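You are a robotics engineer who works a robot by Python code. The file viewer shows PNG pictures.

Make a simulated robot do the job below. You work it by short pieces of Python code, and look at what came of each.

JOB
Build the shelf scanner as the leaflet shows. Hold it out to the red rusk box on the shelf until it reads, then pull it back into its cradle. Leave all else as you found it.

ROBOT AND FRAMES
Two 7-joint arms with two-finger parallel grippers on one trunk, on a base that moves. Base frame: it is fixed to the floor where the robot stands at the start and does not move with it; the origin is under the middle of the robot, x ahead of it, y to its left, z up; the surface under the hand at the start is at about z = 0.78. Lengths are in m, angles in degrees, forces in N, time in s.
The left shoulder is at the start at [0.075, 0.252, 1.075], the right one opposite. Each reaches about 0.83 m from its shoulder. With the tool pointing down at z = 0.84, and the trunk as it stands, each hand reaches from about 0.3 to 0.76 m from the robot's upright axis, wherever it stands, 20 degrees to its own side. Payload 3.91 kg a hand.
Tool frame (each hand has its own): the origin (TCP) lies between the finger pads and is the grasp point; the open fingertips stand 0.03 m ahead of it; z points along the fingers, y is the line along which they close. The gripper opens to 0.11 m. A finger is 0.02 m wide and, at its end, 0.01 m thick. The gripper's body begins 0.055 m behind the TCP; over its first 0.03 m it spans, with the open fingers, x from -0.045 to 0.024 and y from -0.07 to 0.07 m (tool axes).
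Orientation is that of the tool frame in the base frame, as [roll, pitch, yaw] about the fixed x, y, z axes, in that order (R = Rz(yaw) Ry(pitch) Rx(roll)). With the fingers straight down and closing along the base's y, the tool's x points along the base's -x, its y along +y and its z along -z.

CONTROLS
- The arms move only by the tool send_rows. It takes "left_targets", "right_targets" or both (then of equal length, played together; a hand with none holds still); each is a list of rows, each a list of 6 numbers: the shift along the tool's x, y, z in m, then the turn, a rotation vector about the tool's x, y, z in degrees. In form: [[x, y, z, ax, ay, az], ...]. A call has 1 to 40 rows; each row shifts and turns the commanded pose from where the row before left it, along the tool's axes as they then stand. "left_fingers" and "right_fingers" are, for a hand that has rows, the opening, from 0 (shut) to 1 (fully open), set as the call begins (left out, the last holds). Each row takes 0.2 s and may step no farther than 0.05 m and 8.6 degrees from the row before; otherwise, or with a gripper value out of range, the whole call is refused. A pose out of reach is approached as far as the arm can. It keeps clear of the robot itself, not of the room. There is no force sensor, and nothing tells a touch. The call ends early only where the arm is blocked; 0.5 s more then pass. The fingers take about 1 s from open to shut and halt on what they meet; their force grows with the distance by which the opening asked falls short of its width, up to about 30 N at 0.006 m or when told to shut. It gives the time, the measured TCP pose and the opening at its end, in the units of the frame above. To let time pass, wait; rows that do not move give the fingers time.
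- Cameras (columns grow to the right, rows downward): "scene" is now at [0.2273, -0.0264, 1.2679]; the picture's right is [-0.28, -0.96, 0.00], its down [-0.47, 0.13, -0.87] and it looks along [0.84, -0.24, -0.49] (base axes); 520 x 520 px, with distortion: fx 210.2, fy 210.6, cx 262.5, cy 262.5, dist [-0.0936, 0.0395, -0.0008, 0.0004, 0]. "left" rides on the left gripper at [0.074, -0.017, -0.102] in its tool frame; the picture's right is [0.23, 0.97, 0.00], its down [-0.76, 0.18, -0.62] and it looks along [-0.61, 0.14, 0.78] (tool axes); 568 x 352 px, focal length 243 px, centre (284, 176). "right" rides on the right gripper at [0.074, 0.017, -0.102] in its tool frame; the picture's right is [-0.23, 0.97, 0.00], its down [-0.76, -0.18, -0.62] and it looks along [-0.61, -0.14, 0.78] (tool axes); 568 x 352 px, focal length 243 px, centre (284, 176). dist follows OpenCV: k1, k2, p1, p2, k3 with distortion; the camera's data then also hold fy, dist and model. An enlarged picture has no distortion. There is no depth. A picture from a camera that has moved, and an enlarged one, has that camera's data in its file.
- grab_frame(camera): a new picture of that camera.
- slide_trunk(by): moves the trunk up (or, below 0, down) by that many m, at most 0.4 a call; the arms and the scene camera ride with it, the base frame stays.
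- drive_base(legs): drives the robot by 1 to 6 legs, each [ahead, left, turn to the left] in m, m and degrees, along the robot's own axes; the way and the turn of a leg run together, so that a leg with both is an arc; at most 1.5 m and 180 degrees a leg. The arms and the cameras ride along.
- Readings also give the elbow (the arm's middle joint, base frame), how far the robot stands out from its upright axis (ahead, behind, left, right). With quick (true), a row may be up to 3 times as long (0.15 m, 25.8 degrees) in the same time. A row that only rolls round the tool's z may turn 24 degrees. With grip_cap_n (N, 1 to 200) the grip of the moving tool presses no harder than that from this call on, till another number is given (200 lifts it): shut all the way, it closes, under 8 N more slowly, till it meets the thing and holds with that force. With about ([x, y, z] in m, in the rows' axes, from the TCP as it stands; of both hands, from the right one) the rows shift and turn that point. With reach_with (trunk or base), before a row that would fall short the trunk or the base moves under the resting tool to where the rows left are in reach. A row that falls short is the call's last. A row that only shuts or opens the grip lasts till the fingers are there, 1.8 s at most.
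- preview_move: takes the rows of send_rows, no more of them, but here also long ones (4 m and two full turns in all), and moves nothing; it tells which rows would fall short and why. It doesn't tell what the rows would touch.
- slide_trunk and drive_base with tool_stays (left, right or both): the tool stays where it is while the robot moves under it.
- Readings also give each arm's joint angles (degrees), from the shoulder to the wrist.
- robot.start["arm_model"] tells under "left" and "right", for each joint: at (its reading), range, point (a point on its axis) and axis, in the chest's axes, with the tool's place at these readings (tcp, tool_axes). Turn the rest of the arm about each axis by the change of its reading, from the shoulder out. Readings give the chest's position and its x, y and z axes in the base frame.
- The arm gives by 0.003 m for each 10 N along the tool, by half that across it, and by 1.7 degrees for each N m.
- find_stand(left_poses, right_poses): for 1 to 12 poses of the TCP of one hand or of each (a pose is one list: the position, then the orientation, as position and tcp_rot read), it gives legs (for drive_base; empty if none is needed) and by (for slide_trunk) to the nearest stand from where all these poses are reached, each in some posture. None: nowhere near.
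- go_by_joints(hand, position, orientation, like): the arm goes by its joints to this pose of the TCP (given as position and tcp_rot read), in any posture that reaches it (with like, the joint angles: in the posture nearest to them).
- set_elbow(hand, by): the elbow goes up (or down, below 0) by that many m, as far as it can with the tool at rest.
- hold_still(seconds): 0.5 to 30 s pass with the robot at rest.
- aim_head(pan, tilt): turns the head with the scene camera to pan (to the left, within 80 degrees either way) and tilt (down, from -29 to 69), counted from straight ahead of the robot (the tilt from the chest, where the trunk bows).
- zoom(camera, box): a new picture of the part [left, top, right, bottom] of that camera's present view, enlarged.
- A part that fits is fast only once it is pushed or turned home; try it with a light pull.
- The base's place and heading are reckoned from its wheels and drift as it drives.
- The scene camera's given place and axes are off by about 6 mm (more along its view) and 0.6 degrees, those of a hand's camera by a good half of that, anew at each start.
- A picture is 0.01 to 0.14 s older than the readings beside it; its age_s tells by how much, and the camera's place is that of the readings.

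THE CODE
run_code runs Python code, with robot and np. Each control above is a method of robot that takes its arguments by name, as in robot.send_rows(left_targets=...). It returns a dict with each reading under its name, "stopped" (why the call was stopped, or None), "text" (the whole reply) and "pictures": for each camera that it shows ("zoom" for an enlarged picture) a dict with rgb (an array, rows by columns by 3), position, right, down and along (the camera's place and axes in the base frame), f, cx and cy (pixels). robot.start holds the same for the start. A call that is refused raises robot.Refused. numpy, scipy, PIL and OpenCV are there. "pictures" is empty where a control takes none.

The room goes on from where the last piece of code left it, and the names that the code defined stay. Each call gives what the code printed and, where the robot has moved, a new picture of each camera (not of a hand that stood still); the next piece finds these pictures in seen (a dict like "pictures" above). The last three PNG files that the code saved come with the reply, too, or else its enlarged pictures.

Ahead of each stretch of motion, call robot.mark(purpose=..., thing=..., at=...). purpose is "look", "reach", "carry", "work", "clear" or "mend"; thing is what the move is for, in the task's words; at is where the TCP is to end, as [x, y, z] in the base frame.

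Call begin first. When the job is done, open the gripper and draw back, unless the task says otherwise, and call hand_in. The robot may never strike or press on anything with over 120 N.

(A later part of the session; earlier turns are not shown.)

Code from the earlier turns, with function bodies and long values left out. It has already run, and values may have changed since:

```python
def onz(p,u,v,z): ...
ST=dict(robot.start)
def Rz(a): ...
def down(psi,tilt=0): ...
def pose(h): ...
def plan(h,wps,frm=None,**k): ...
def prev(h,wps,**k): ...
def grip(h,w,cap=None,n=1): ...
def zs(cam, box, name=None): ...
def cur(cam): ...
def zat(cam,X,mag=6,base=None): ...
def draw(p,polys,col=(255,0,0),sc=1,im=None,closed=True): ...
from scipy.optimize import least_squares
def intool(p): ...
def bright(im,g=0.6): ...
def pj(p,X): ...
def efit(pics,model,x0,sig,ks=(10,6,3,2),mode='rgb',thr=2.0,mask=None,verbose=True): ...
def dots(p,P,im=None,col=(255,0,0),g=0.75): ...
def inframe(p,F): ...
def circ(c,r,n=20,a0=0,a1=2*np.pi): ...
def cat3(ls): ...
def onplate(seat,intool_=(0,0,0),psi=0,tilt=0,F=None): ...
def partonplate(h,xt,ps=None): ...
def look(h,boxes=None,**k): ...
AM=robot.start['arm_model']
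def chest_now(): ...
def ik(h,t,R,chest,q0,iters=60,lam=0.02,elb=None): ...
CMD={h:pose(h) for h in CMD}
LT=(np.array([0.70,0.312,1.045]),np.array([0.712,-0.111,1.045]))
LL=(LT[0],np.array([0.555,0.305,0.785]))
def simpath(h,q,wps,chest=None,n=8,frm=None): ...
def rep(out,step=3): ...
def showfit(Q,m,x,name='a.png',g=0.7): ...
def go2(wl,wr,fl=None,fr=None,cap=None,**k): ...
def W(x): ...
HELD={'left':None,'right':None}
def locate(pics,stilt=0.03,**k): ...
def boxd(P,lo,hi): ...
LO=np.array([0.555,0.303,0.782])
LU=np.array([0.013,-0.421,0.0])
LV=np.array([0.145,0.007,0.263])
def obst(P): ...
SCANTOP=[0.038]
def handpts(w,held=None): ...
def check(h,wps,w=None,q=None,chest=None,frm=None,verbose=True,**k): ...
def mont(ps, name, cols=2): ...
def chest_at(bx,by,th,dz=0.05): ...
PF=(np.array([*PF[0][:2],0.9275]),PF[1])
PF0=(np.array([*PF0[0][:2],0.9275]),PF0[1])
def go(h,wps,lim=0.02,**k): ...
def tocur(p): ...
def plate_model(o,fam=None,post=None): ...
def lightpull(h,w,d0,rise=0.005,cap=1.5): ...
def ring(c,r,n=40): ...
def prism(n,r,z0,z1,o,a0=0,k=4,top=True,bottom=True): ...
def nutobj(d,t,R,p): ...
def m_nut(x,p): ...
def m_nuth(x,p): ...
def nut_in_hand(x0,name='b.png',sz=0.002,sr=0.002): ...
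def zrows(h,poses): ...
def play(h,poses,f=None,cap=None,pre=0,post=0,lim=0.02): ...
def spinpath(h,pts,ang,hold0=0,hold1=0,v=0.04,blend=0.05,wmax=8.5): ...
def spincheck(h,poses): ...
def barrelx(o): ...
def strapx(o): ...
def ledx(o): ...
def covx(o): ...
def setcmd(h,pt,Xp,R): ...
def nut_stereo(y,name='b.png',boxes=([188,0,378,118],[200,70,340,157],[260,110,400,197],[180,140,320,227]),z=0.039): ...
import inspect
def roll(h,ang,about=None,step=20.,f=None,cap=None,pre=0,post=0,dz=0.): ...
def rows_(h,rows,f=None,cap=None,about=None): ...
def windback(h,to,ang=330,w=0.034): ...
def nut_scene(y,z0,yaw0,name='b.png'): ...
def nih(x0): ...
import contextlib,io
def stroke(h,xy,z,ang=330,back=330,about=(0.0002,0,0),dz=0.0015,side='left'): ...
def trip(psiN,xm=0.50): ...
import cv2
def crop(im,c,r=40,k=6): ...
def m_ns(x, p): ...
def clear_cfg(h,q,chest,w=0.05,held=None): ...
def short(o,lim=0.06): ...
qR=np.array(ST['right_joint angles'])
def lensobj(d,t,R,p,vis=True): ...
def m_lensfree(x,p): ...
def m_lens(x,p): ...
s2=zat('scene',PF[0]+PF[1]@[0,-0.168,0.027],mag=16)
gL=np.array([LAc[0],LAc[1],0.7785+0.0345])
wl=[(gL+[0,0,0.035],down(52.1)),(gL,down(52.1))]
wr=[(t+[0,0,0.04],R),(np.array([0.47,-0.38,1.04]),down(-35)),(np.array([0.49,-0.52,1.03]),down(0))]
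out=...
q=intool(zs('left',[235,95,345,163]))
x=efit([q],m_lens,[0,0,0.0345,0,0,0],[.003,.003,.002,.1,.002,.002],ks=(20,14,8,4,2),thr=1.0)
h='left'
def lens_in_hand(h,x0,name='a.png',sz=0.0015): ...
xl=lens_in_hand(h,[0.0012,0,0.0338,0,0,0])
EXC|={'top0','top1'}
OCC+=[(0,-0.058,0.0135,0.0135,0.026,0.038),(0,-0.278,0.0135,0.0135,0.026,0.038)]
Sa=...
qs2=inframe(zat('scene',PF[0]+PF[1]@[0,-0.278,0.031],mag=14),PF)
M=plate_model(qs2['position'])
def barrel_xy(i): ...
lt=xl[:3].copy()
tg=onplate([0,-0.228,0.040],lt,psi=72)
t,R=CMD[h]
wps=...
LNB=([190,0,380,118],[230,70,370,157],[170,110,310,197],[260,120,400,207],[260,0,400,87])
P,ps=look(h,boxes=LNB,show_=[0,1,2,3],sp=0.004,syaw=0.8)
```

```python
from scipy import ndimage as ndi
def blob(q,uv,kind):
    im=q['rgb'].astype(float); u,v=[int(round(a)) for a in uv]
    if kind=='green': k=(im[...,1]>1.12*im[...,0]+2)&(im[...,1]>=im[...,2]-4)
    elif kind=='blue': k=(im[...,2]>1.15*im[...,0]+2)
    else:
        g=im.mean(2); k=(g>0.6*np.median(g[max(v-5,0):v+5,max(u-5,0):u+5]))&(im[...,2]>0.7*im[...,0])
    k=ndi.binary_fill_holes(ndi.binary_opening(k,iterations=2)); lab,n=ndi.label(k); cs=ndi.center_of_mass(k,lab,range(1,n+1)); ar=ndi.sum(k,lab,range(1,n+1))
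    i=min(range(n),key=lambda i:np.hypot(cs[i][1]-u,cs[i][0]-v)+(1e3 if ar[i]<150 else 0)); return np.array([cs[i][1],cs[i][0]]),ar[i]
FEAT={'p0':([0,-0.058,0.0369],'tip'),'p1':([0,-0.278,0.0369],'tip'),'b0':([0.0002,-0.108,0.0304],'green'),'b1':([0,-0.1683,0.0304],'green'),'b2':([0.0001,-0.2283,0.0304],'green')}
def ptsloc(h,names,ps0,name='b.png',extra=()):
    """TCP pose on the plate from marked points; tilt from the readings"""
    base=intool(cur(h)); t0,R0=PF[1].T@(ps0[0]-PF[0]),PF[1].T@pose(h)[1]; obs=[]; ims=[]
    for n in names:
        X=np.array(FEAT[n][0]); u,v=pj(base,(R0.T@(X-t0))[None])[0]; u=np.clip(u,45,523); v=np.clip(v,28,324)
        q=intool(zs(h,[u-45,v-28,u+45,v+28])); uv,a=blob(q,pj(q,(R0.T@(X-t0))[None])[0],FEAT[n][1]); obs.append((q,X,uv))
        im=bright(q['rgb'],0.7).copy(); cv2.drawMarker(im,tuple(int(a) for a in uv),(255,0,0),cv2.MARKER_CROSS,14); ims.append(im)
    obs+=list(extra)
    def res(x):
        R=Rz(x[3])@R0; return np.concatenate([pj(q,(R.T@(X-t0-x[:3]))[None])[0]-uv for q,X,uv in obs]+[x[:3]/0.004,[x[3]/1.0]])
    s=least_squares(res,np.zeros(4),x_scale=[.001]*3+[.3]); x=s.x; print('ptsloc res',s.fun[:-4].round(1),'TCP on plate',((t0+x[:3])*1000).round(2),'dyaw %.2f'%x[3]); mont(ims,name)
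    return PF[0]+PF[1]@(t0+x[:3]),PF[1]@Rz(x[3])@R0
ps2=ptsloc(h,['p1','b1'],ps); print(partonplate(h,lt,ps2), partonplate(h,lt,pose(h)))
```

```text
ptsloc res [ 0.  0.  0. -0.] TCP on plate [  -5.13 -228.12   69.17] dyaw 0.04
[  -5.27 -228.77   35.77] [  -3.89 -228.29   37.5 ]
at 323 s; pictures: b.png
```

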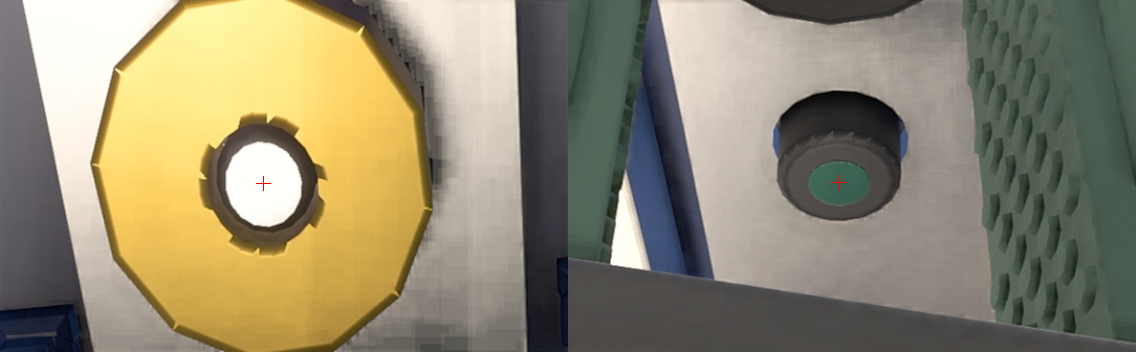

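```python
def nudge(h,pt,ps,c,v=0.004,post=0,via=None):
    """shift the commanded pose by what the measured point lacks to the plate point c"""
    e=np.array(c)-partonplate(h,pt,ps)/1000; t,R=CMD[h]; w=[]
    if via is not None: w.append((t+PF[1]@[e[0],e[1],via],R))
    go(h,w+[(t+PF[1]@e,R)],v=v,blend=0.001,post=post)
    return (ps[0]+PF[1]@e,ps[1])
B2=np.array([0.0001,-0.2283,0])
pe=nudge(h,lt,ps2,B2+[0,0,0.033]); ps2=ptsloc(h,['p1','b1'],pe); print(partonplate(h,lt,ps2))
```

```text
go left 3 rows -> [ 0.4363 -0.2205  0.9961] err mm [-3.2 -0.1 -2. ] deg [ 0.1  -0.35 -0.21] w 0.0289
ptsloc res [-0.  0.  0.  0.] TCP on plate [   0.74 -227.01   66.64] dyaw 0.06
[   0.59 -227.66   33.23]
at 324 s; pictures: scene, left, b.png
```

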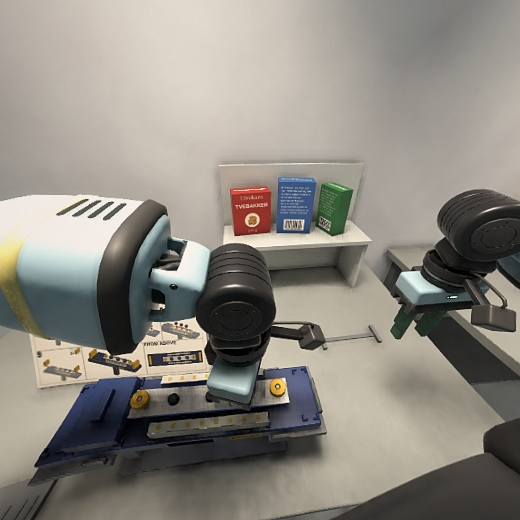

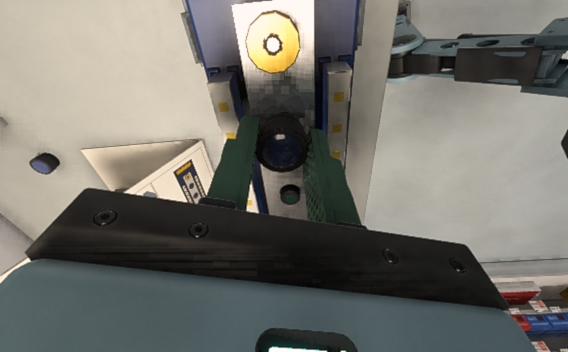

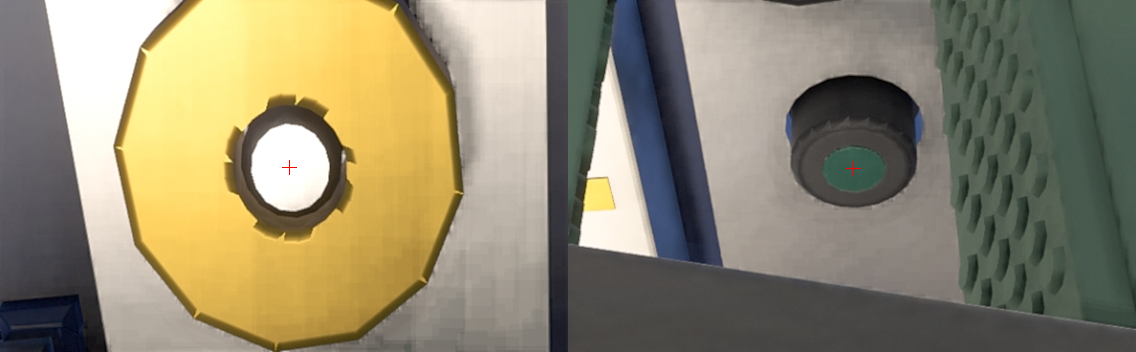

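```python
robot.mark(purpose='work',thing='lens onto the right camera module',at=list(onplate([0,-0.228,0.025],lt,psi=72)[0]))
pe=nudge(h,lt,ps2,B2+[0.0002,0.0002,0.022],via=-0.002,v=0.003,post=1); zc=CMD[h][0][2]
ps2=ptsloc(h,['p1','b1'],(pe[0]+[0,0,0.004],pe[1])); xl2=lens_in_hand(h,xl); print(partonplate(h,xl2[:3],ps2))
```

```text
go left 6 rows -> [ 0.4359 -0.2205  0.9872] err mm [-3.3  0.4  0.3] deg [ 0.13 -0.25 -0.11] w 0.0289
ptsloc res [ 0.  0. -0. -0.] TCP on plate [   0.2  -226.99   58.44] dyaw -0.05
efit n 84 med px 0.20 x [0.0004 0.0001 0.0335 0.0072 0.0016 0.0046]
[   0.12 -227.29   24.9 ]
at 326 s; pictures: scene, left, b.png, a.png
```

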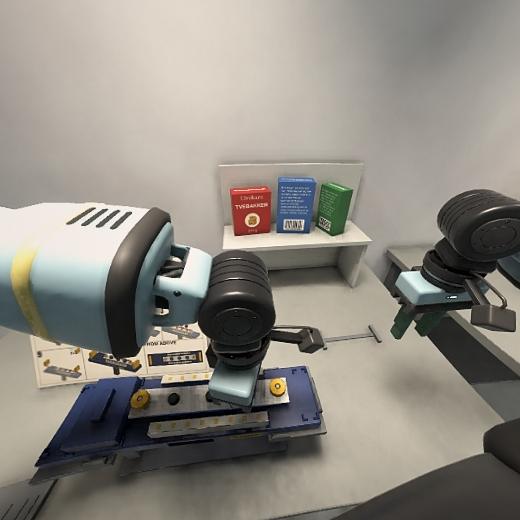

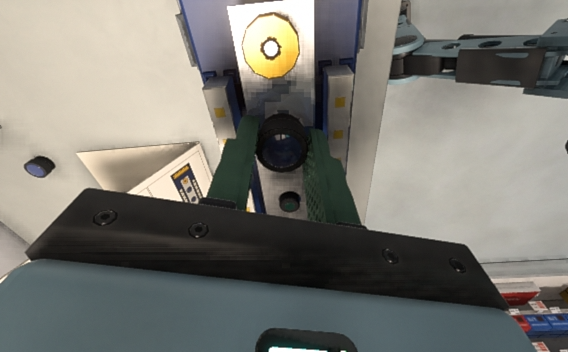

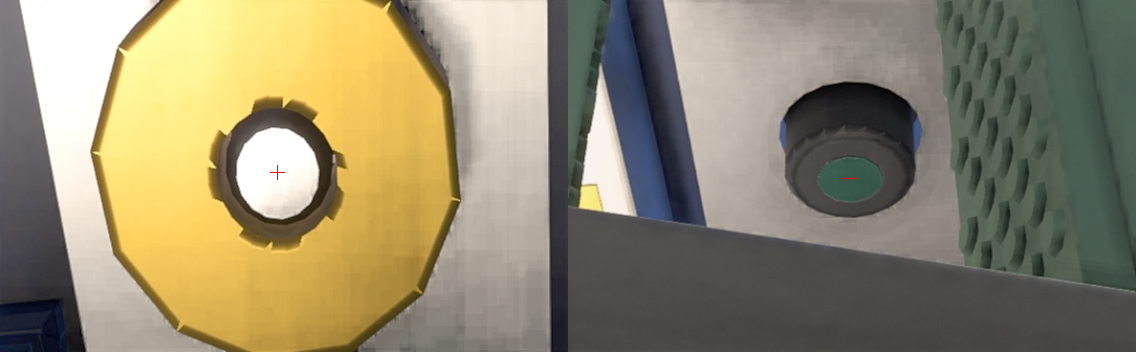

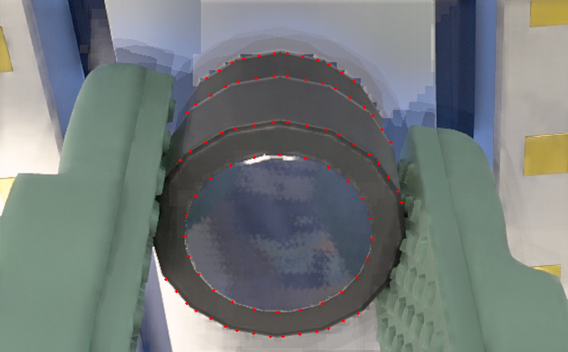

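```python
rows_(h,[[0,0,0.0025,0,0,0],[0,0,0.002,0,0,0],[0]*6])
ps2=ptsloc(h,['p1','b1'],ps2); xl2=lens_in_hand(h,xl2); print(partonplate(h,xl2[:3],ps2))
rows_(h,[[0,0,-0.004,0,0,0]])
r=roll(h,34,about=[0.0005,0.0001,0],step=12)
ps3=ptsloc(h,['p1'],(ps2[0],None)); xl3=lens_in_hand(h,xl2); print(partonplate(h,xl3[:3],pose(h)))
```

```text
rows 3 -> [ 0.4359 -0.2205  0.9872] err mm [-3.3  0.4  4.8] deg [ 0.03 -0.22 -0.11] w 0.0289 q7 162.2 None
ptsloc res [ 0. -0. -0.  0.] TCP on plate [   0.21 -226.99   58.54] dyaw -0.06
efit n 83 med px 0.17 x [0.0003 0.0001 0.0337 0.0081 0.0017 0.0028]
[   0.13 -227.23   24.87]
rows 1 -> [ 0.436  -0.2205  0.9872] err mm [-3.2  0.4  0.8] deg [ 0.13 -0.25 -0.21] w 0.0289 q7 162.3 None
roll 34 -> [ 0.4362 -0.2205  0.9884] err mm [-3.2  0.6  2. ] deg [-0.09 -0.2   0.09] w 0.0289 q7 129.6 None
ptsloc res [-0.  0.] TCP on plate [   1.37 -227.48   58.96] dyaw 0.06
efit n 83 med px 0.31 x [0.0003 0.0001 0.0336 0.0035 0.0021 0.003 ]
[   2.27 -227.1    27.3 ]
at 328 s; pictures: scene, left, b.png, a.png
```

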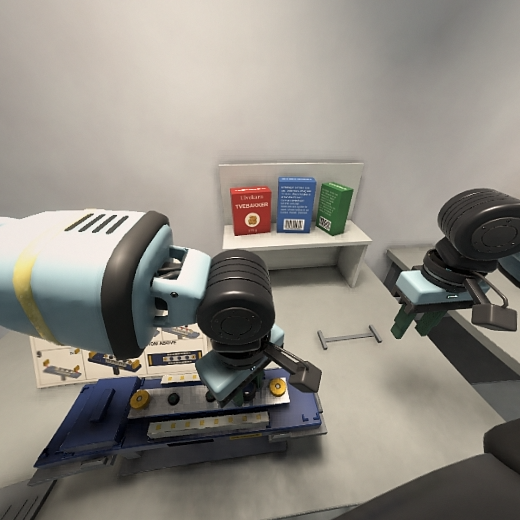

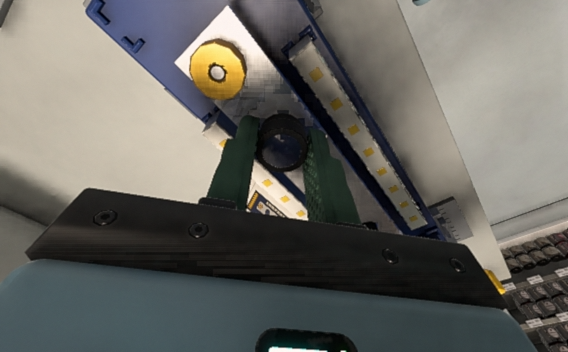

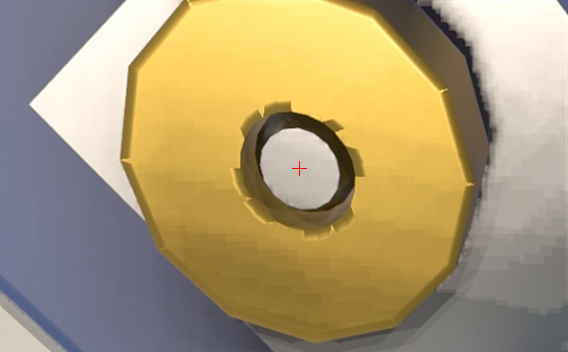

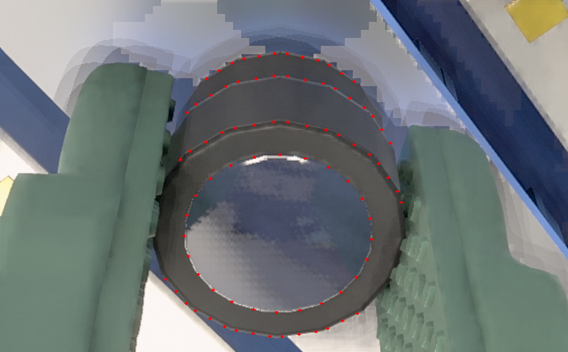

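```python
robot.mark(purpose='work',thing='turn the lens home on the right camera module',at=list(CMD[h][0]))
def lens_skew(h,x0):
    q=intool(zs(h,[228,102,338,176] if h=='left' else [222,102,332,176])); best=None
    for a in (-0.13,0,0.13):
        xx=np.array(x0,float); xx[3]=a
        with contextlib.redirect_stdout(io.StringIO()) as f: x=efit([q],m_lens,xx,[.002,.001,.0015,.1,.002,.002],ks=(12,8,4,2),thr=1.0)
        s=f.getvalue().split(); sc=int(s[2])/float(s[5])
        if best is None or sc>best[0]: best=(sc,x)
    x=best[1]; print('lens in hand',(x[:3]*1000).round(1),'skew %.1f'%((np.degrees(x[3])+11.25)%22.5-11.25),'score %.0f'%best[0]); return x,q
r=roll(h,79,about=[0.0005,0.0001,0],step=20); x,q=lens_skew(h,xl3); showfit([q],m_lens,x,'a.png',g=0.6)
```

```text
roll 79 -> [ 0.4364 -0.2214  0.9872] err mm [-2.8  0.3  0.8] deg [-0.13 -0.15 -0.71] w 0.0289 q7 51.4 None
lens in hand [ 0.4  0.1 33.5] skew 1.1 score 259
at 329 s; pictures: scene, left, a.png
```

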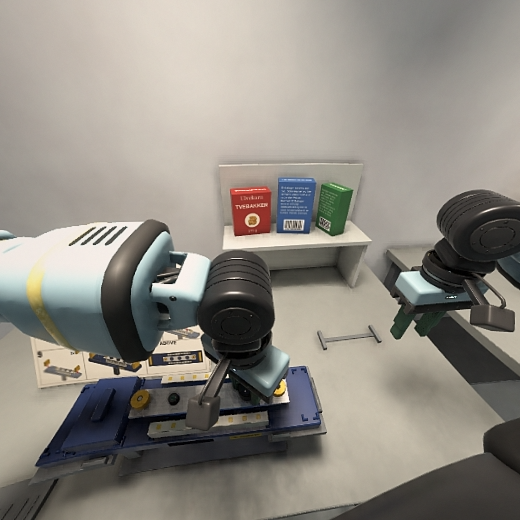

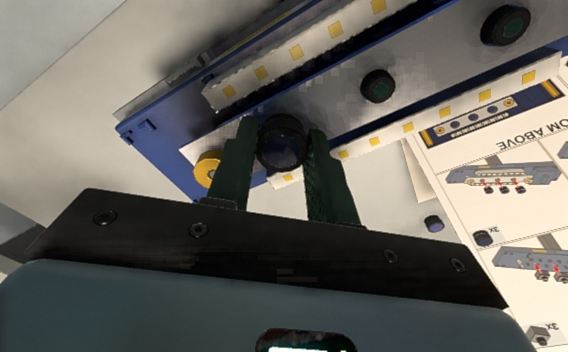

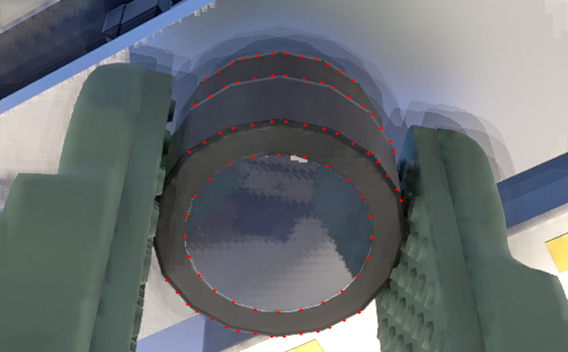

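```python
r=roll(h,34,about=[0.0005,0.0001,0],step=20); x,q=lens_skew(h,xl3); showfit([q],m_lens,x,'a.png',g=0.6)
```

```text
roll 34 -> [ 0.4359 -0.2218  0.9871] err mm [-3.1  0.   0.7] deg [-0.1  -0.03 -0.21] w 0.0289 q7 18.4 None
lens in hand [ 0.3  0.1 33.6] skew -0.0 score 262
at 330 s; pictures: scene, left, a.png
```

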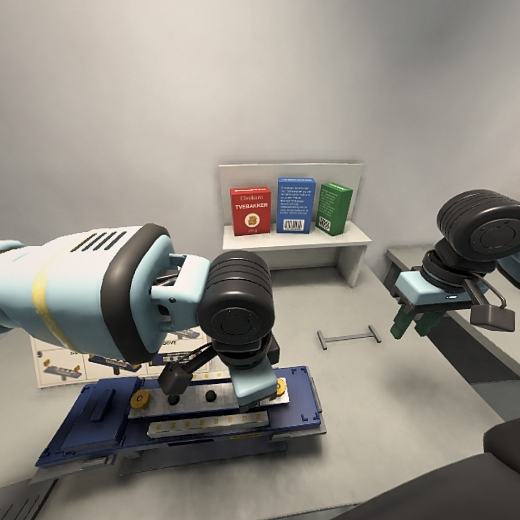

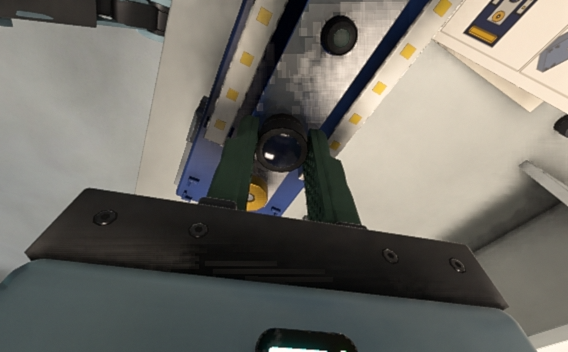

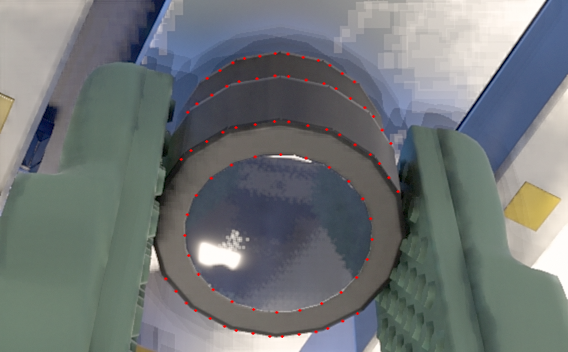

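```python
r=roll(h,176,about=[0.0005,0.0001,0],step=22); x,q=lens_skew(h,xl3); showfit([q],m_lens,x,'a.png',g=0.6)
ps4=ptsloc(h,['b1','p1'],(ps2[0],None)); print(partonplate(h,x[:3],ps4))
```

```text
roll 176 -> [ 0.4363 -0.2196  0.987 ] err mm [-2.5  1.2  0.6] deg [-0.32 -0.   -0.71] w 0.0289 q7 -156.6 None
lens in hand [ 0.2  0.1 33.6] skew 0.7 score 432
ptsloc res [ 0.2  0.3 -0.2 -0.2] TCP on plate [  -2.45 -228.07   67.48] dyaw 5.75
[  -2.43 -228.5    33.93]
at 332 s; pictures: scene, left, a.png, b.png
```

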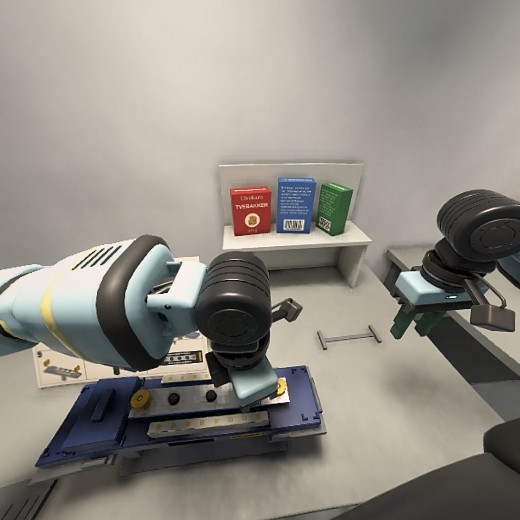

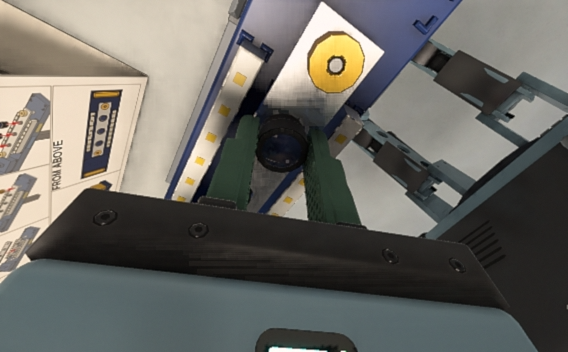

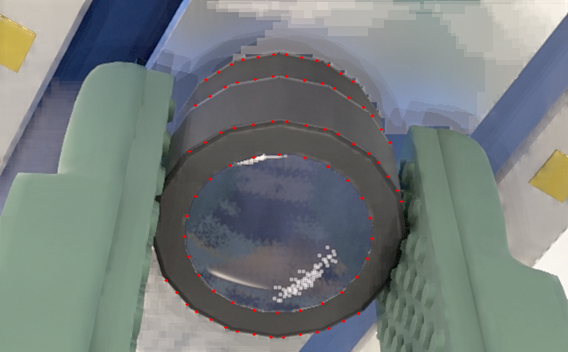

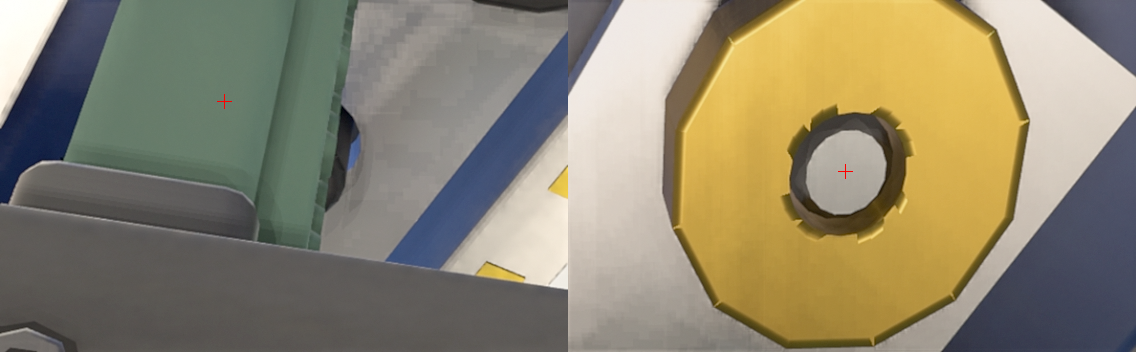

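```python
robot.mark(purpose='work',thing='try the lens with a light pull',at=list(CMD[h][0]+[0,0,0.008]))
z0=pose(h)[0][2]; a=zs('scene',[215,370,275,430]); la=zs(h,[290,25,380,100])
lightpull(h,0.0289,0.0025,rise=0.006)
x2,q=lens_skew(h,x+[0,0,0.003,0,0,0]); print('rose',(pose(h)[0][2]-z0)*1000,'slid',(x2[2]-x[2])*1000); showfit([q],m_lens,x2,'a.png',g=0.6)
mont([a,zs('scene',[215,370,275,430]),la,zs(h,[290,25,380,100])],'b.png')
```

```text
go left 1 rows -> [ 0.4363 -0.2196  0.987 ] err mm [-2.5  1.2 -1.9] deg [-0.32 -0.   -0.71] w 0.0289
go left 5 rows -> [ 0.4369 -0.2192  0.9926] err mm [-1.9  1.6 -2.3] deg [ 0.16  0.16 -0.11] w 0.03
lens in hand [ 0.5  0.1 38.1] skew 0.6 score 478
rose 5.600000000000049 slid 4.520842895765396
at 334 s; pictures: scene, left, a.png, b.png
```

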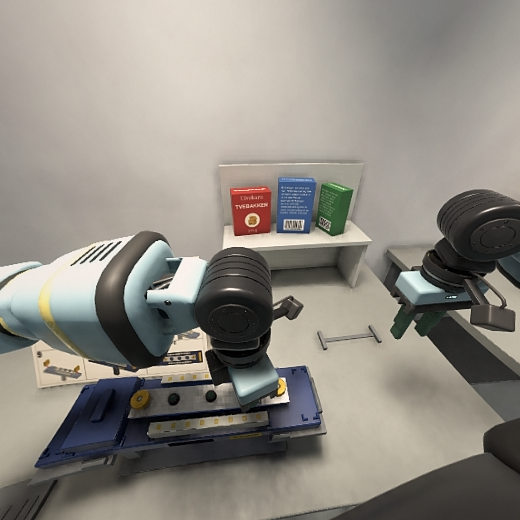

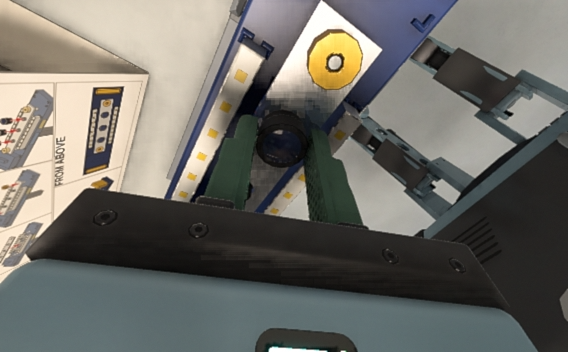

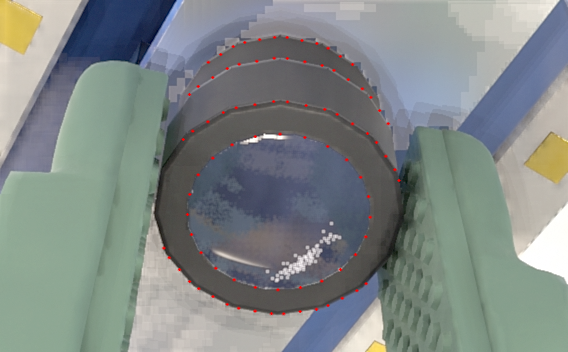

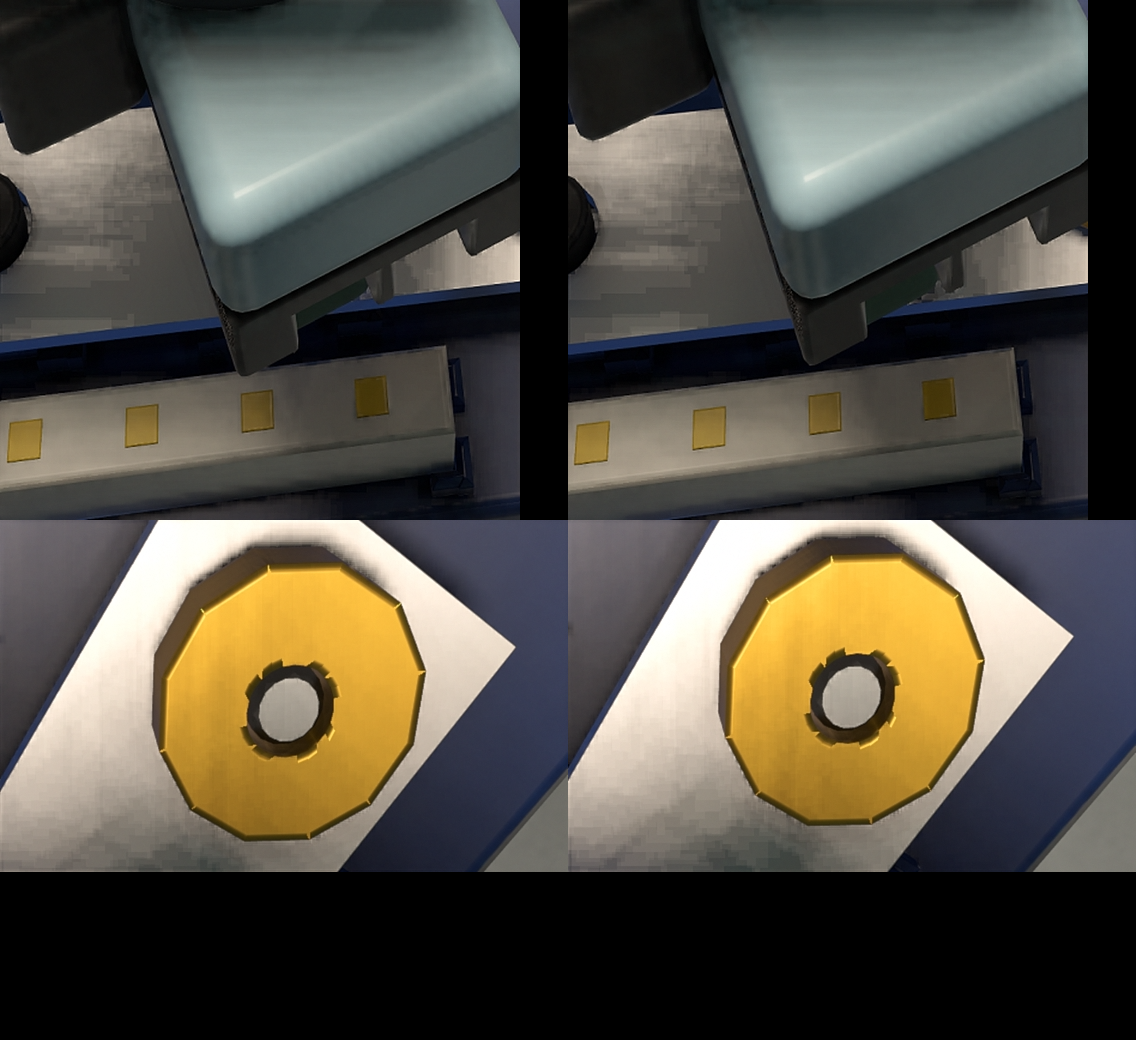

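```python
EXC|={'barrel2'}; OCC+=[(0,-0.228,0.015,0.015,0.024,0.045)]
Sa=[zat('scene',PF[0]+PF[1]@c,mag=8) for c in([-0.02,-0.31,0.01],[-0.02,-0.12,0.02],[-0.03,-0.05,0.01],[-0.04,-0.19,0.01],[0,0.03,0.01])]; locate(Sa,sp=0.004,stilt=0.1,syaw=0.8)
sA=zs('scene',[205,150,305,250]); sB=zs('scene',[180,225,270,315])
mont([sA,sB],'a.png')
print(LT,LL)
```

```text
coarse [ 0.004  -0.002   0.      0.      0.      0.0087]
locate: shift mm [-4.5  1.1  1.5] [ 0.1   0.02 -0.39] TCP on plate [-148.3 -236.9  394.9] rot [-55.05  -0.1   83.76]
(array([0.7  , 0.312, 1.045]), array([ 0.712, -0.111,  1.045])) (array([0.7  , 0.312, 1.045]), array([0.555, 0.305, 0.785]))
at 334 s; pictures: a.png
```

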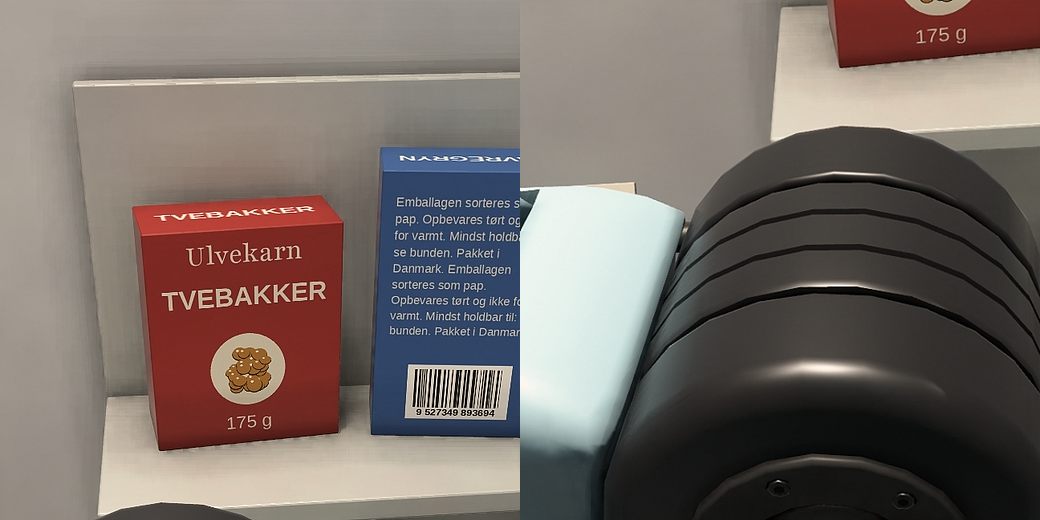

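```python
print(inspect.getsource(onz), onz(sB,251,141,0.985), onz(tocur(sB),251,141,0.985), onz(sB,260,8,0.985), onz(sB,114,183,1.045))
print(PF,PF0)
def tooldir(psi,tilt): return down(psi,tilt)
def search(h,target,stands,psis,tilts,q0,w=0.05,lensz=0.034,top=6,elbs=(1.1,1.2,1.3)):
    out=[]
    for st in stands:
        ch=chest_at(*st)
        for psi in psis:
            for tilt in tilts:
                R=down(psi,tilt); t=np.array(target)+[0,0,0.013]-R@[0,0,0.021]
                q,e,pts=ik(h,t,R,ch,q0)
                if e>0.002: continue
                for ez in elbs:
                    q2,e2,p2=ik(h,t,R,ch,q,iters=40,elb=np.array([pts[3][0],pts[3][1],ez]))
                    if e2>0.002 or q2[3]<30: continue
                    o=clear_cfg(h,q2,ch,w); out.append((min(o.values()),st,psi,tilt,q2,p2[3],o))
    out.sort(key=lambda z:-z[0])
    for m,st,psi,tilt,q,el,o in out[:top]: print('%.3f'%m,st,psi,tilt,q.round().astype(int),el.round(2),short(o,0.045))
    return out
LC0=W([0.8165,-0.0995,0.7785])
import time; t0_=time.time()
o1=search('right',LC0,[(0.2,-0.1,10,0.05),(0.2,-0.2,20,0.1),(0.2,-0.1,15,0.12)],(-90,-60,-30,90,120),(-20,-12,12,20),qR,elbs=(1.1,1.3))
print(time.time()-t0_)
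mont([np.zeros((8,8,3),np.uint8)],'a.png')
```

```text
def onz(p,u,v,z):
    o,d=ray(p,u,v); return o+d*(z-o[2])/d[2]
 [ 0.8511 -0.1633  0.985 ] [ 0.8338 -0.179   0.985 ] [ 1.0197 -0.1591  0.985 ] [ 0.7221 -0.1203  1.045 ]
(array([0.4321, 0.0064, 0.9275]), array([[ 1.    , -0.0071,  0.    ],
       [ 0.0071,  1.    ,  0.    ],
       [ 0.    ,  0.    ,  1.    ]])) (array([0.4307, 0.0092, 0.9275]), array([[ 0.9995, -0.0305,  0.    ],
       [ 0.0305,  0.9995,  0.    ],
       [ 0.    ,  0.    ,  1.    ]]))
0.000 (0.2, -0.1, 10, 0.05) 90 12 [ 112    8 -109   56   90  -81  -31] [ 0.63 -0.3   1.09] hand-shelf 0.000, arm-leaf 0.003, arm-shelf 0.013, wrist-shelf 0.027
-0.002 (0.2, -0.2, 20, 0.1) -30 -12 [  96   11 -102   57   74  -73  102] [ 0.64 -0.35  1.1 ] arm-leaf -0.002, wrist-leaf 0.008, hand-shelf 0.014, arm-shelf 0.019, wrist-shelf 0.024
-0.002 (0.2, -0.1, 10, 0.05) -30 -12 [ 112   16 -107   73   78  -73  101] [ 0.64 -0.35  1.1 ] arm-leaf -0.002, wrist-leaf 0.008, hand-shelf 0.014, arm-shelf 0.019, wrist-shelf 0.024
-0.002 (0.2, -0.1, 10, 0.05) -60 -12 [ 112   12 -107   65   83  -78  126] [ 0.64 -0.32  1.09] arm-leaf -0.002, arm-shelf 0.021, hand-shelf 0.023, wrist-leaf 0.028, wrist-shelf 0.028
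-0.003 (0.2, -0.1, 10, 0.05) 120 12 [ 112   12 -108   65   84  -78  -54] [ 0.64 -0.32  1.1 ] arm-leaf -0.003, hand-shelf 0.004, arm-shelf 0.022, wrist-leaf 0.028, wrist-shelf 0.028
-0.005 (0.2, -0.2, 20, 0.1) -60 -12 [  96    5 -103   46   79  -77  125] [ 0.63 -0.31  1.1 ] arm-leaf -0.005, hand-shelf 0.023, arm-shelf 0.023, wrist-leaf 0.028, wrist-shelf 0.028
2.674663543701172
at 334 s; pictures: a.png
```

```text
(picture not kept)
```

```python
print(np.array(AM['left']['range']),np.array(AM['right']['range']))
def search(h,target,stands,psis,tilts,q0,w=0.05,top=6,sw=(0,30,60,90),zc=0.013,off=0.021,held=None):
    out=[]; sg=1 if h=='left' else -1
    for st in stands:
        ch=chest_at(*st)
        for psi in psis:
            for tilt in tilts:
                R=down(psi,tilt); t=np.array(target)+[0,0,zc]-R@[0,0,off]
                q,e,pts=ik(h,t,R,ch,q0)
                if e>0.002: continue
                d=pts[5]-pts[1]; side=np.cross([0,0,1],d); side*=sg/np.linalg.norm(side); mid=(pts[5]+pts[1])/2
                for a in sw:
                    q2,e2,p2=ik(h,t,R,ch,q,iters=45,elb=mid+0.2*(side*np.cos(np.radians(a))+np.array([0,0,1])*np.sin(np.radians(a))))
                    if e2>0.002 or q2[3]<25: continue
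                    o=clear_cfg(h,q2,ch,w,held); out.append((min(o.values()),st,psi,tilt,q2,p2[3],o,a))
    out.sort(key=lambda z:-z[0])
    for m,st,psi,tilt,q,el,o,a in out[:top]: print('%.3f'%m,st,psi,tilt,'sw',a,q.round().astype(int),el.round(2),short(o,0.045))
    return out
o1=search('right',LC0,[(0.2,-0.1,10,0.05),(0.2,-0.1,25,0.1),(0.2,-0.1,35,0.12),(0.21,0.0,30,0.15),(0.21,-0.1,40,0.15)],(-90,-60,-30),(-15,-10),qR,sw=(30,60,90))
qL=np.array([130,40,-110,80,90,-75,0.])
o2=search('left',LC0,[(0.212,0.07,-30,0.15),(0.212,0.07,-30,0.1),(0.2,-0.05,-30,0.1),(0.2,-0.1,-30,0.15),(0.2,-0.05,-15,0.1),(0.2,0.0,-40,0.12)],(-90,-60,-30),(-15,-10),qL,sw=(30,60,90))
mont([np.zeros((8,8,3),np.uint8)],'a.png')
```

```text
[[ -66.  170.]
 [ -23.  147.]
 [-147.  147.]
 [   2.  144.]
 [-164.  164.]
 [-115.  115.]
 [-172.  172.]] [[ -66.  170.]
 [ -23.  147.]
 [-147.  147.]
 [   2.  144.]
 [-164.  164.]
 [-115.  115.]
 [-172.  172.]]
0.010 (0.21, -0.1, 40, 0.15) -30 -10 sw 30 [  94   52 -120   89   73  -57  117] [ 0.71 -0.33  1.19] arm-leaf 0.010, hand-shelf 0.013, arm-shelf 0.014, wrist-leaf 0.016, wrist-shelf 0.020
0.009 (0.21, -0.1, 40, 0.15) -30 -10 sw 60 [ 108   43 -146   89   84  -42  121] [ 0.72 -0.28  1.24] arm-leaf 0.009, hand-shelf 0.013, arm-shelf 0.014, wrist-leaf 0.016, wrist-shelf 0.020
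0.009 (0.21, -0.1, 40, 0.15) -30 -10 sw 90 [ 108   43 -146   89   84  -42  121] [ 0.72 -0.28  1.24] arm-leaf 0.009, hand-shelf 0.013, arm-shelf 0.014, wrist-leaf 0.016, wrist-shelf 0.020
0.008 (0.2, -0.1, 35, 0.12) -30 -10 sw 30 [ 104   47 -123   89   77  -58  114] [ 0.7  -0.33  1.18] arm-leaf 0.008, hand-shelf 0.013, arm-shelf 0.014, wrist-leaf 0.016, wrist-shelf 0.020
0.005 (0.2, -0.1, 35, 0.12) -30 -10 sw 60 [ 116   38 -146   89   89  -44  116] [ 0.71 -0.29  1.23] arm-leaf 0.005, hand-shelf 0.013, arm-shelf 0.014, wrist-leaf 0.016, wrist-shelf 0.020
0.005 (0.2, -0.1, 35, 0.12) -30 -10 sw 90 [ 116   38 -146   89   89  -44  116] [ 0.71 -0.29  1.23] arm-leaf 0.005, hand-shelf 0.013, arm-shelf 0.014, wrist-leaf 0.016, wrist-shelf 0.020
0.021 (0.2, 0.0, -40, 0.12) -90 -15 sw 60 [ 114   36 -146   80  122  -28  -28] [0.72 0.13 1.22] hand-shelf 0.021, arm-leaf 0.029, arm-shelf 0.030, wrist-shelf 0.034
0.021 (0.2, 0.0, -40, 0.12) -90 -15 sw 90 [ 114   36 -146   80  122  -28  -28] [0.72 0.13 1.22] hand-shelf 0.021, arm-leaf 0.029, arm-shelf 0.030, wrist-shelf 0.034
0.021 (0.2, 0.0, -40, 0.12) -90 -15 sw 30 [ 102   45 -122   80   99  -41  -19] [0.72 0.18 1.17] hand-shelf 0.021, arm-leaf 0.023, arm-shelf 0.030, wrist-shelf 0.034
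0.021 (0.2, -0.05, -30, 0.1) -90 -15 sw 90 [ 119   30 -146   79  128  -30  -37] [0.69 0.13 1.21] arm-leaf 0.021, hand-shelf 0.021, arm-shelf 0.030, wrist-shelf 0.034
0.021 (0.2, -0.05, -30, 0.1) -90 -15 sw 60 [ 119   30 -146   79  128  -30  -37] [0.69 0.13 1.21] arm-leaf 0.021, hand-shelf 0.021, arm-shelf 0.030, wrist-shelf 0.034
0.017 (0.2, -0.1, -30, 0.15) -90 -15 sw 90 [ 104   32 -146   71  134  -28  -48] [0.68 0.1  1.22] arm-leaf 0.017, hand-shelf 0.021, arm-shelf 0.030, wrist-shelf 0.034
at 334 s; pictures: a.png
```

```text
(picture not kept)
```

```python
ch=chest_now(); qR=np.array(ST['right_joint angles']); print(qR)
LCn=onz(tocur(s2),0,0,0) if False else None
res=[]
for az in (10,20,30,40,50):
    for tl in (30,38,45,52):
        for flip in (0,1):
            R=down(az,-tl) if not flip else down(az+180,tl)
            t=LC0+[0,0,0.014]-R@[0,0,0.024]
            q0=qR.copy(); q0[6]=40 if not flip else -140
            q,e,pts=ik('right',t,R,ch,q0,iters=100)
            if e>0.002: continue
            o=clear_cfg('right',q,ch,0.05); H=t+handpts(0.05)@R.T; zb=H[24:,2].min()-0.7785
            res.append((min(min(o.values()),zb),az,tl,flip,q,pts[3],o,zb))
res.sort(key=lambda z:-z[0])
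for m,az,tl,flip,q,el,o,zb in res[:12]: print('%.3f'%m,az,tl,flip,q.round().astype(int),el.round(2),'body over table %.3f'%zb,short(o,0.05))
rr=zs('right',[470,100,568,230]); mont([rr],'a.png')
```

```text
[ 127.2   78.7  -82.6  132.9  103.4 -101.4   65.9]
0.012 30 52 1 [  97    6  -93   55   32  -35 -121] [ 0.5  -0.44  1.02] body over table 0.026 hand-shelf 0.012, arm-scanner 0.016, arm-leaf 0.018, wrist-leaf 0.026
0.012 30 45 0 [ 99   4 -94  50  47 -38  47] [ 0.5  -0.42  1.03] body over table 0.027 hand-shelf 0.012, arm-leaf 0.012, arm-scanner 0.019, wrist-leaf 0.021
0.012 30 45 1 [  99    4  -94   50   47  -38 -133] [ 0.5  -0.42  1.03] body over table 0.037 hand-shelf 0.012, arm-leaf 0.012, arm-scanner 0.019, wrist-leaf 0.021
0.009 30 52 0 [ 97   6 -93  55  32 -35  59] [ 0.5  -0.44  1.02] body over table 0.009 hand-shelf 0.012, arm-scanner 0.015, arm-leaf 0.018, wrist-leaf 0.026
0.008 40 52 1 [  97    8  -93   53   46  -26 -141] [ 0.5  -0.45  1.02] body over table 0.026 hand-shelf 0.008, arm-scanner 0.030, arm-leaf 0.044
0.006 30 38 1 [ 101    0  -92   42   60  -43 -146] [ 0.5  -0.4   1.04] body over table 0.048 arm-leaf 0.006, hand-shelf 0.007, wrist-leaf 0.013, arm-scanner 0.018, arm-shelf 0.044, wrist-shelf 0.044
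0.006 40 52 0 [ 97   8 -93  53  46 -26  39] [ 0.5  -0.45  1.02] body over table 0.009 hand-shelf 0.006, arm-scanner 0.030, arm-leaf 0.044
0.005 30 38 0 [101   0 -92  41  60 -43  34] [ 0.5  -0.4   1.04] body over table 0.045 hand-shelf 0.005, arm-leaf 0.006, wrist-leaf 0.013, arm-scanner 0.018, arm-shelf 0.044, wrist-shelf 0.044
0.001 40 45 1 [  99    5  -92   48   60  -32 -154] [ 0.5  -0.43  1.03] body over table 0.037 hand-shelf 0.001, arm-scanner 0.028, arm-leaf 0.037, wrist-leaf 0.045, arm-shelf 0.045, wrist-shelf 0.045
0.000 30 30 0 [102 -10 -89  23  72 -49  17] [ 0.48 -0.35  1.05] body over table 0.065 hand-shelf 0.000, arm-leaf 0.003, wrist-leaf 0.005, arm-scanner 0.019, arm-shelf 0.029, wrist-shelf 0.030
0.000 30 30 1 [ 102  -10  -89   23   72  -49 -163] [ 0.48 -0.35  1.05] body over table 0.059 hand-shelf 0.000, arm-leaf 0.003, wrist-leaf 0.005, arm-scanner 0.019, arm-shelf 0.029, wrist-shelf 0.030
0.000 40 30 0 [102 -10 -86  19  79 -48  -1] [ 0.48 -0.35  1.05] body over table 0.065 hand-shelf 0.000, arm-scanner 0.019, arm-shelf 0.020, arm-leaf 0.020, wrist-shelf 0.023, wrist-leaf 0.026
at 334 s; pictures: a.png
```

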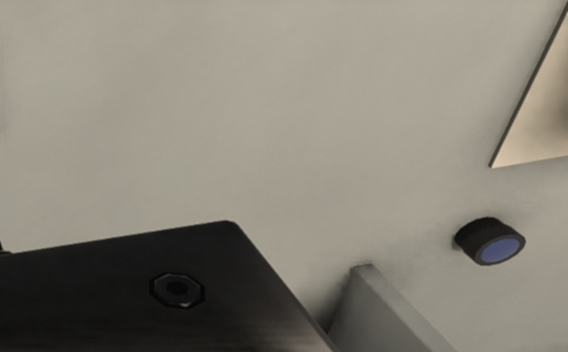

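```python
print('leg',onz(rr,353,267,0.7785),onz(rr,373,265,0.7785),'leaf foot',onz(rr,491,166,0.7785),onz(rr,568,0,0.7785),'lens',onz(rr,500,249,0.7985))
rf=zs('right',[420,40,568,300]); mont([rf],'a.png')
print(LO,LU,LV)
```

```text
leg [ 0.8356 -0.1881  0.7785] [ 0.8368 -0.1745  0.7785] leaf foot [ 0.7574 -0.1257  0.7785] [ 0.643  -0.1288  0.7785] lens [ 0.8163 -0.1141  0.7985]
[0.555 0.303 0.782] [ 0.013 -0.421  0.   ] [0.145 0.007 0.263]
at 334 s; pictures: a.png
```

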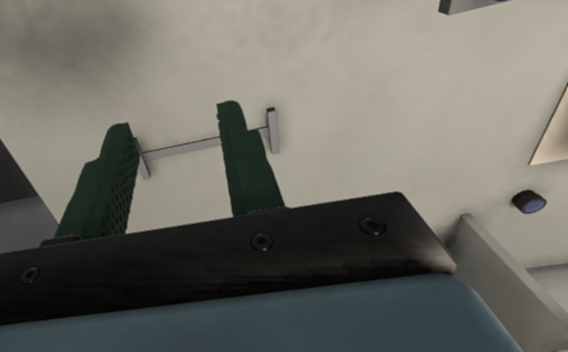

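```python
_obst0=obst
def obst(P):
    o=_obst0(P); Q=(P-PF[0])@PF[1]@PF0[1].T+PF0[0]
    o['shelf']=np.minimum.reduce([boxd(Q,[0.828,-0.67,0.97],[1.0,-0.148,0.987]),boxd(Q,[0.835,-0.18,0.78],[1.0,-0.16,0.985]),boxd(Q,[0.835,-0.67,0.78],[1.0,-0.58,0.985]),boxd(Q,[0.975,-0.67,0.78],[1.0,-0.145,1.215])])
    return o
SCANTOP[0]=0.046
LCc=np.array([0.816,-0.1135,0.7785]); TL=50; AZ=33
Rg=down(AZ+180,TL); gC=LCc+[0,0,0.0145]-Rg@[0,0,0.024]; zt=Rg[:,2]
t,R=CMD['right']
win=[(np.array([0.56,-0.46,1.0]),down(60,10)),(np.array([0.64,-0.36,0.96]),down(140,30)),(gC-0.14*zt+[0.01,-0.03,0],down(200,45)),(gC-0.05*zt,Rg)]
out=simpath('right',qR,win+[(gC,Rg)]); rep(out,5); check('right',win+[(gC,Rg)],w=0.05,blend=0.04)
qg=out[-1][3]
for i,y in ((0,-0.108),(1,-0.168)):
  for az in (0,20,40,60):
    Rp=down(az+180,TL); tp=PF[0]+PF[1]@[0,y,0.025+0.0145]-Rp@[0,0,0.024]
    wb=[(gC-0.10*zt+[0,-0.01,0.03],Rg),(np.array([0.62,-0.27,1.0]),Rg),(tp+[0.03,-0.02,0.06],Rp),(tp+[0,0,0.02],Rp)]
    o=simpath('right',qg,wb); print(i,az,'e %.3f'%max(k[1] for k in o),o[-1][3].round(),'elb',o[-1][4][3].round(2),'wrist',o[-1][4][5].round(2))
mont([np.zeros((8,8,3),np.uint8)],'a.png')
```

```text
[ 0.534 -0.483  1.011] e0.000 clr 0.420 [ 124   64  -85  122  100 -104   30] elb [ 0.406 -0.736  1.155]
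[ 0.577 -0.438  0.991] e0.000 clr 0.337 [ 122   50  -88  113   91 -107   -5] elb [ 0.462 -0.676  1.154]
[ 0.616 -0.39   0.972] e0.000 clr 0.273 [ 122   39  -94  110   77 -106  -37] elb [ 0.493 -0.622  1.156]
[ 0.659 -0.325  0.945] e0.000 clr 0.235 [ 122   32 -101  108   60  -92  -67] elb [ 0.508 -0.583  1.152]
[ 0.711 -0.23   0.905] e0.000 clr 0.197 [ 118   26 -106   99   43  -64  -93] elb [ 0.517 -0.55   1.129]
[ 0.782 -0.136  0.827] e0.000 clr 0.151 [ 108   11 -110   66   39  -32 -111] elb [ 0.517 -0.461  1.071]
[ 0.801 -0.124  0.808] e0.000 clr 0.151 [ 106    5 -112   54   45  -27 -116] elb [ 0.511 -0.429  1.057]
right ik err 0.000 end q [ 106    5 -112   54   45  -27 -116] | hand-table 0.000, hand-shelf 0.016, hand-leaf 0.018, arm-leaf 0.027, arm-scanner 0.037, arm-table 0.057, hand-scanner 0.057, arm-shelf 0.060
0 0 e 0.000 [ 129.  -15.  -97.  116.   63. -114.  -44.] elb [ 0.48 -0.32  1.2 ] wrist [ 0.27 -0.1   1.12]
0 20 e 0.000 [ 130.   -6.  -98.  128.   53. -103.  -57.] elb [ 0.5  -0.36  1.2 ] wrist [ 0.28 -0.16  1.12]
0 40 e 0.000 [ 130.    5. -100.  135.   44.  -87.  -73.] elb [ 0.51 -0.42  1.2 ] wrist [ 0.31 -0.21  1.12]
0 60 e 0.000 [ 129.   16. -101.  138.   40.  -66.  -92.] elb [ 0.52 -0.49  1.2 ] wrist [ 0.35 -0.24  1.12]
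1 0 e 0.000 [ 132.   -7.  -98.  129.   66. -114.  -38.] elb [ 0.49 -0.36  1.21] wrist [ 0.27 -0.16  1.12]
1 20 e 0.000 [ 130.    2.  -99.  139.   52. -105.  -54.] elb [ 0.51 -0.41  1.2 ] wrist [ 0.28 -0.22  1.12]
1 40 e 0.019 [126.  13. -98. 143.  43. -90. -76.] elb [ 0.52 -0.48  1.18] wrist [ 0.31 -0.25  1.13]
1 60 e 0.024 [ 127.   27. -100.  143.   43.  -64. -100.] elb [ 0.51 -0.56  1.18] wrist [ 0.37 -0.29  1.13]
at 334 s; pictures: a.png
```

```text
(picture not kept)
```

```python
HELD['left']=None
t,R=CMD['left']
wl=[(t+[0,0,0.04],R),(np.array([0.44,-0.10,1.06]),down(-200)),(np.array([0.43,0.10,1.09]),down(-120)),(np.array([0.42,0.27,1.11]),down(-45))]
check('left',wl,w=0.045,blend=0.03)
rl,_=plan('left',wl,frm=CMD['left'],v=0.04,blend=0.03); rr_,_=plan('right',win,frm=CMD['right'],v=0.04,blend=0.03); print(len(rl),len(rr_))
a=robot.preview_move(left_targets=rl)['text']; b=prev('right',win+[(gC,Rg)],frm=CMD['right'],v=0.04,blend=0.03)['text']; print(a)
if 'every row' in a and 'every row' in b:
    robot.mark(purpose='clear',thing='first lens',at=list(wl[-1][0]))
    grip('left',0.045,cap=200)
    robot.mark(purpose='reach',thing='lens between leaflet and shelf',at=list(win[-2][0]))
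    go2(wl,win[:-1],fr=0.048,v=0.04,blend=0.03)
    print(ST['right_joint angles'],ST['right_elbow'],ST['left_joint angles']); print(short(clear_cfg('right',ST['right_joint angles'],chest_now()),0.1))
    check('right',win[-1:]+[(gC,Rg)],w=0.05)
mont([zs('right',[200,0,400,124])],'a.png')
```

```text
left ik err 0.000 end q [ 142   77  -90  105  102 -112  -24] | hand-scanner 0.014
28 30
31 rows: every row is in reach
every row is in reach
grip left 0.0449 [0.4368, -0.22, 0.9935] None
go2 left 28 rows -> [0.419  0.271  1.1096] err [-1.   1.  -0.4] w 0.0449
go2 right 28 rows -> [ 0.7188 -0.2145  0.8984] err [-1.8 -2.6 -0. ] w 0.0477
[119.1, 24.5, -110.8, 96.3, 41.6, -56.5, -95.6] [0.5179, -0.5375, 1.1363] [138.5, 77.0, -86.3, 105.2, 102.0, -112.3, -24.1]
hand-leaf 0.036, arm-scanner 0.057, wrist-scanner 0.063, arm-leaf 0.075, wrist-leaf 0.075, hand-shelf 0.084
right ik err 0.000 end q [ 107    4 -115   53   46  -25 -114] | hand-table 0.000, hand-leaf 0.016, hand-shelf 0.016, arm-leaf 0.027, arm-scanner 0.040, arm-table 0.057, arm-shelf 0.060
at 340 s; pictures: scene, right, left, a.png
```

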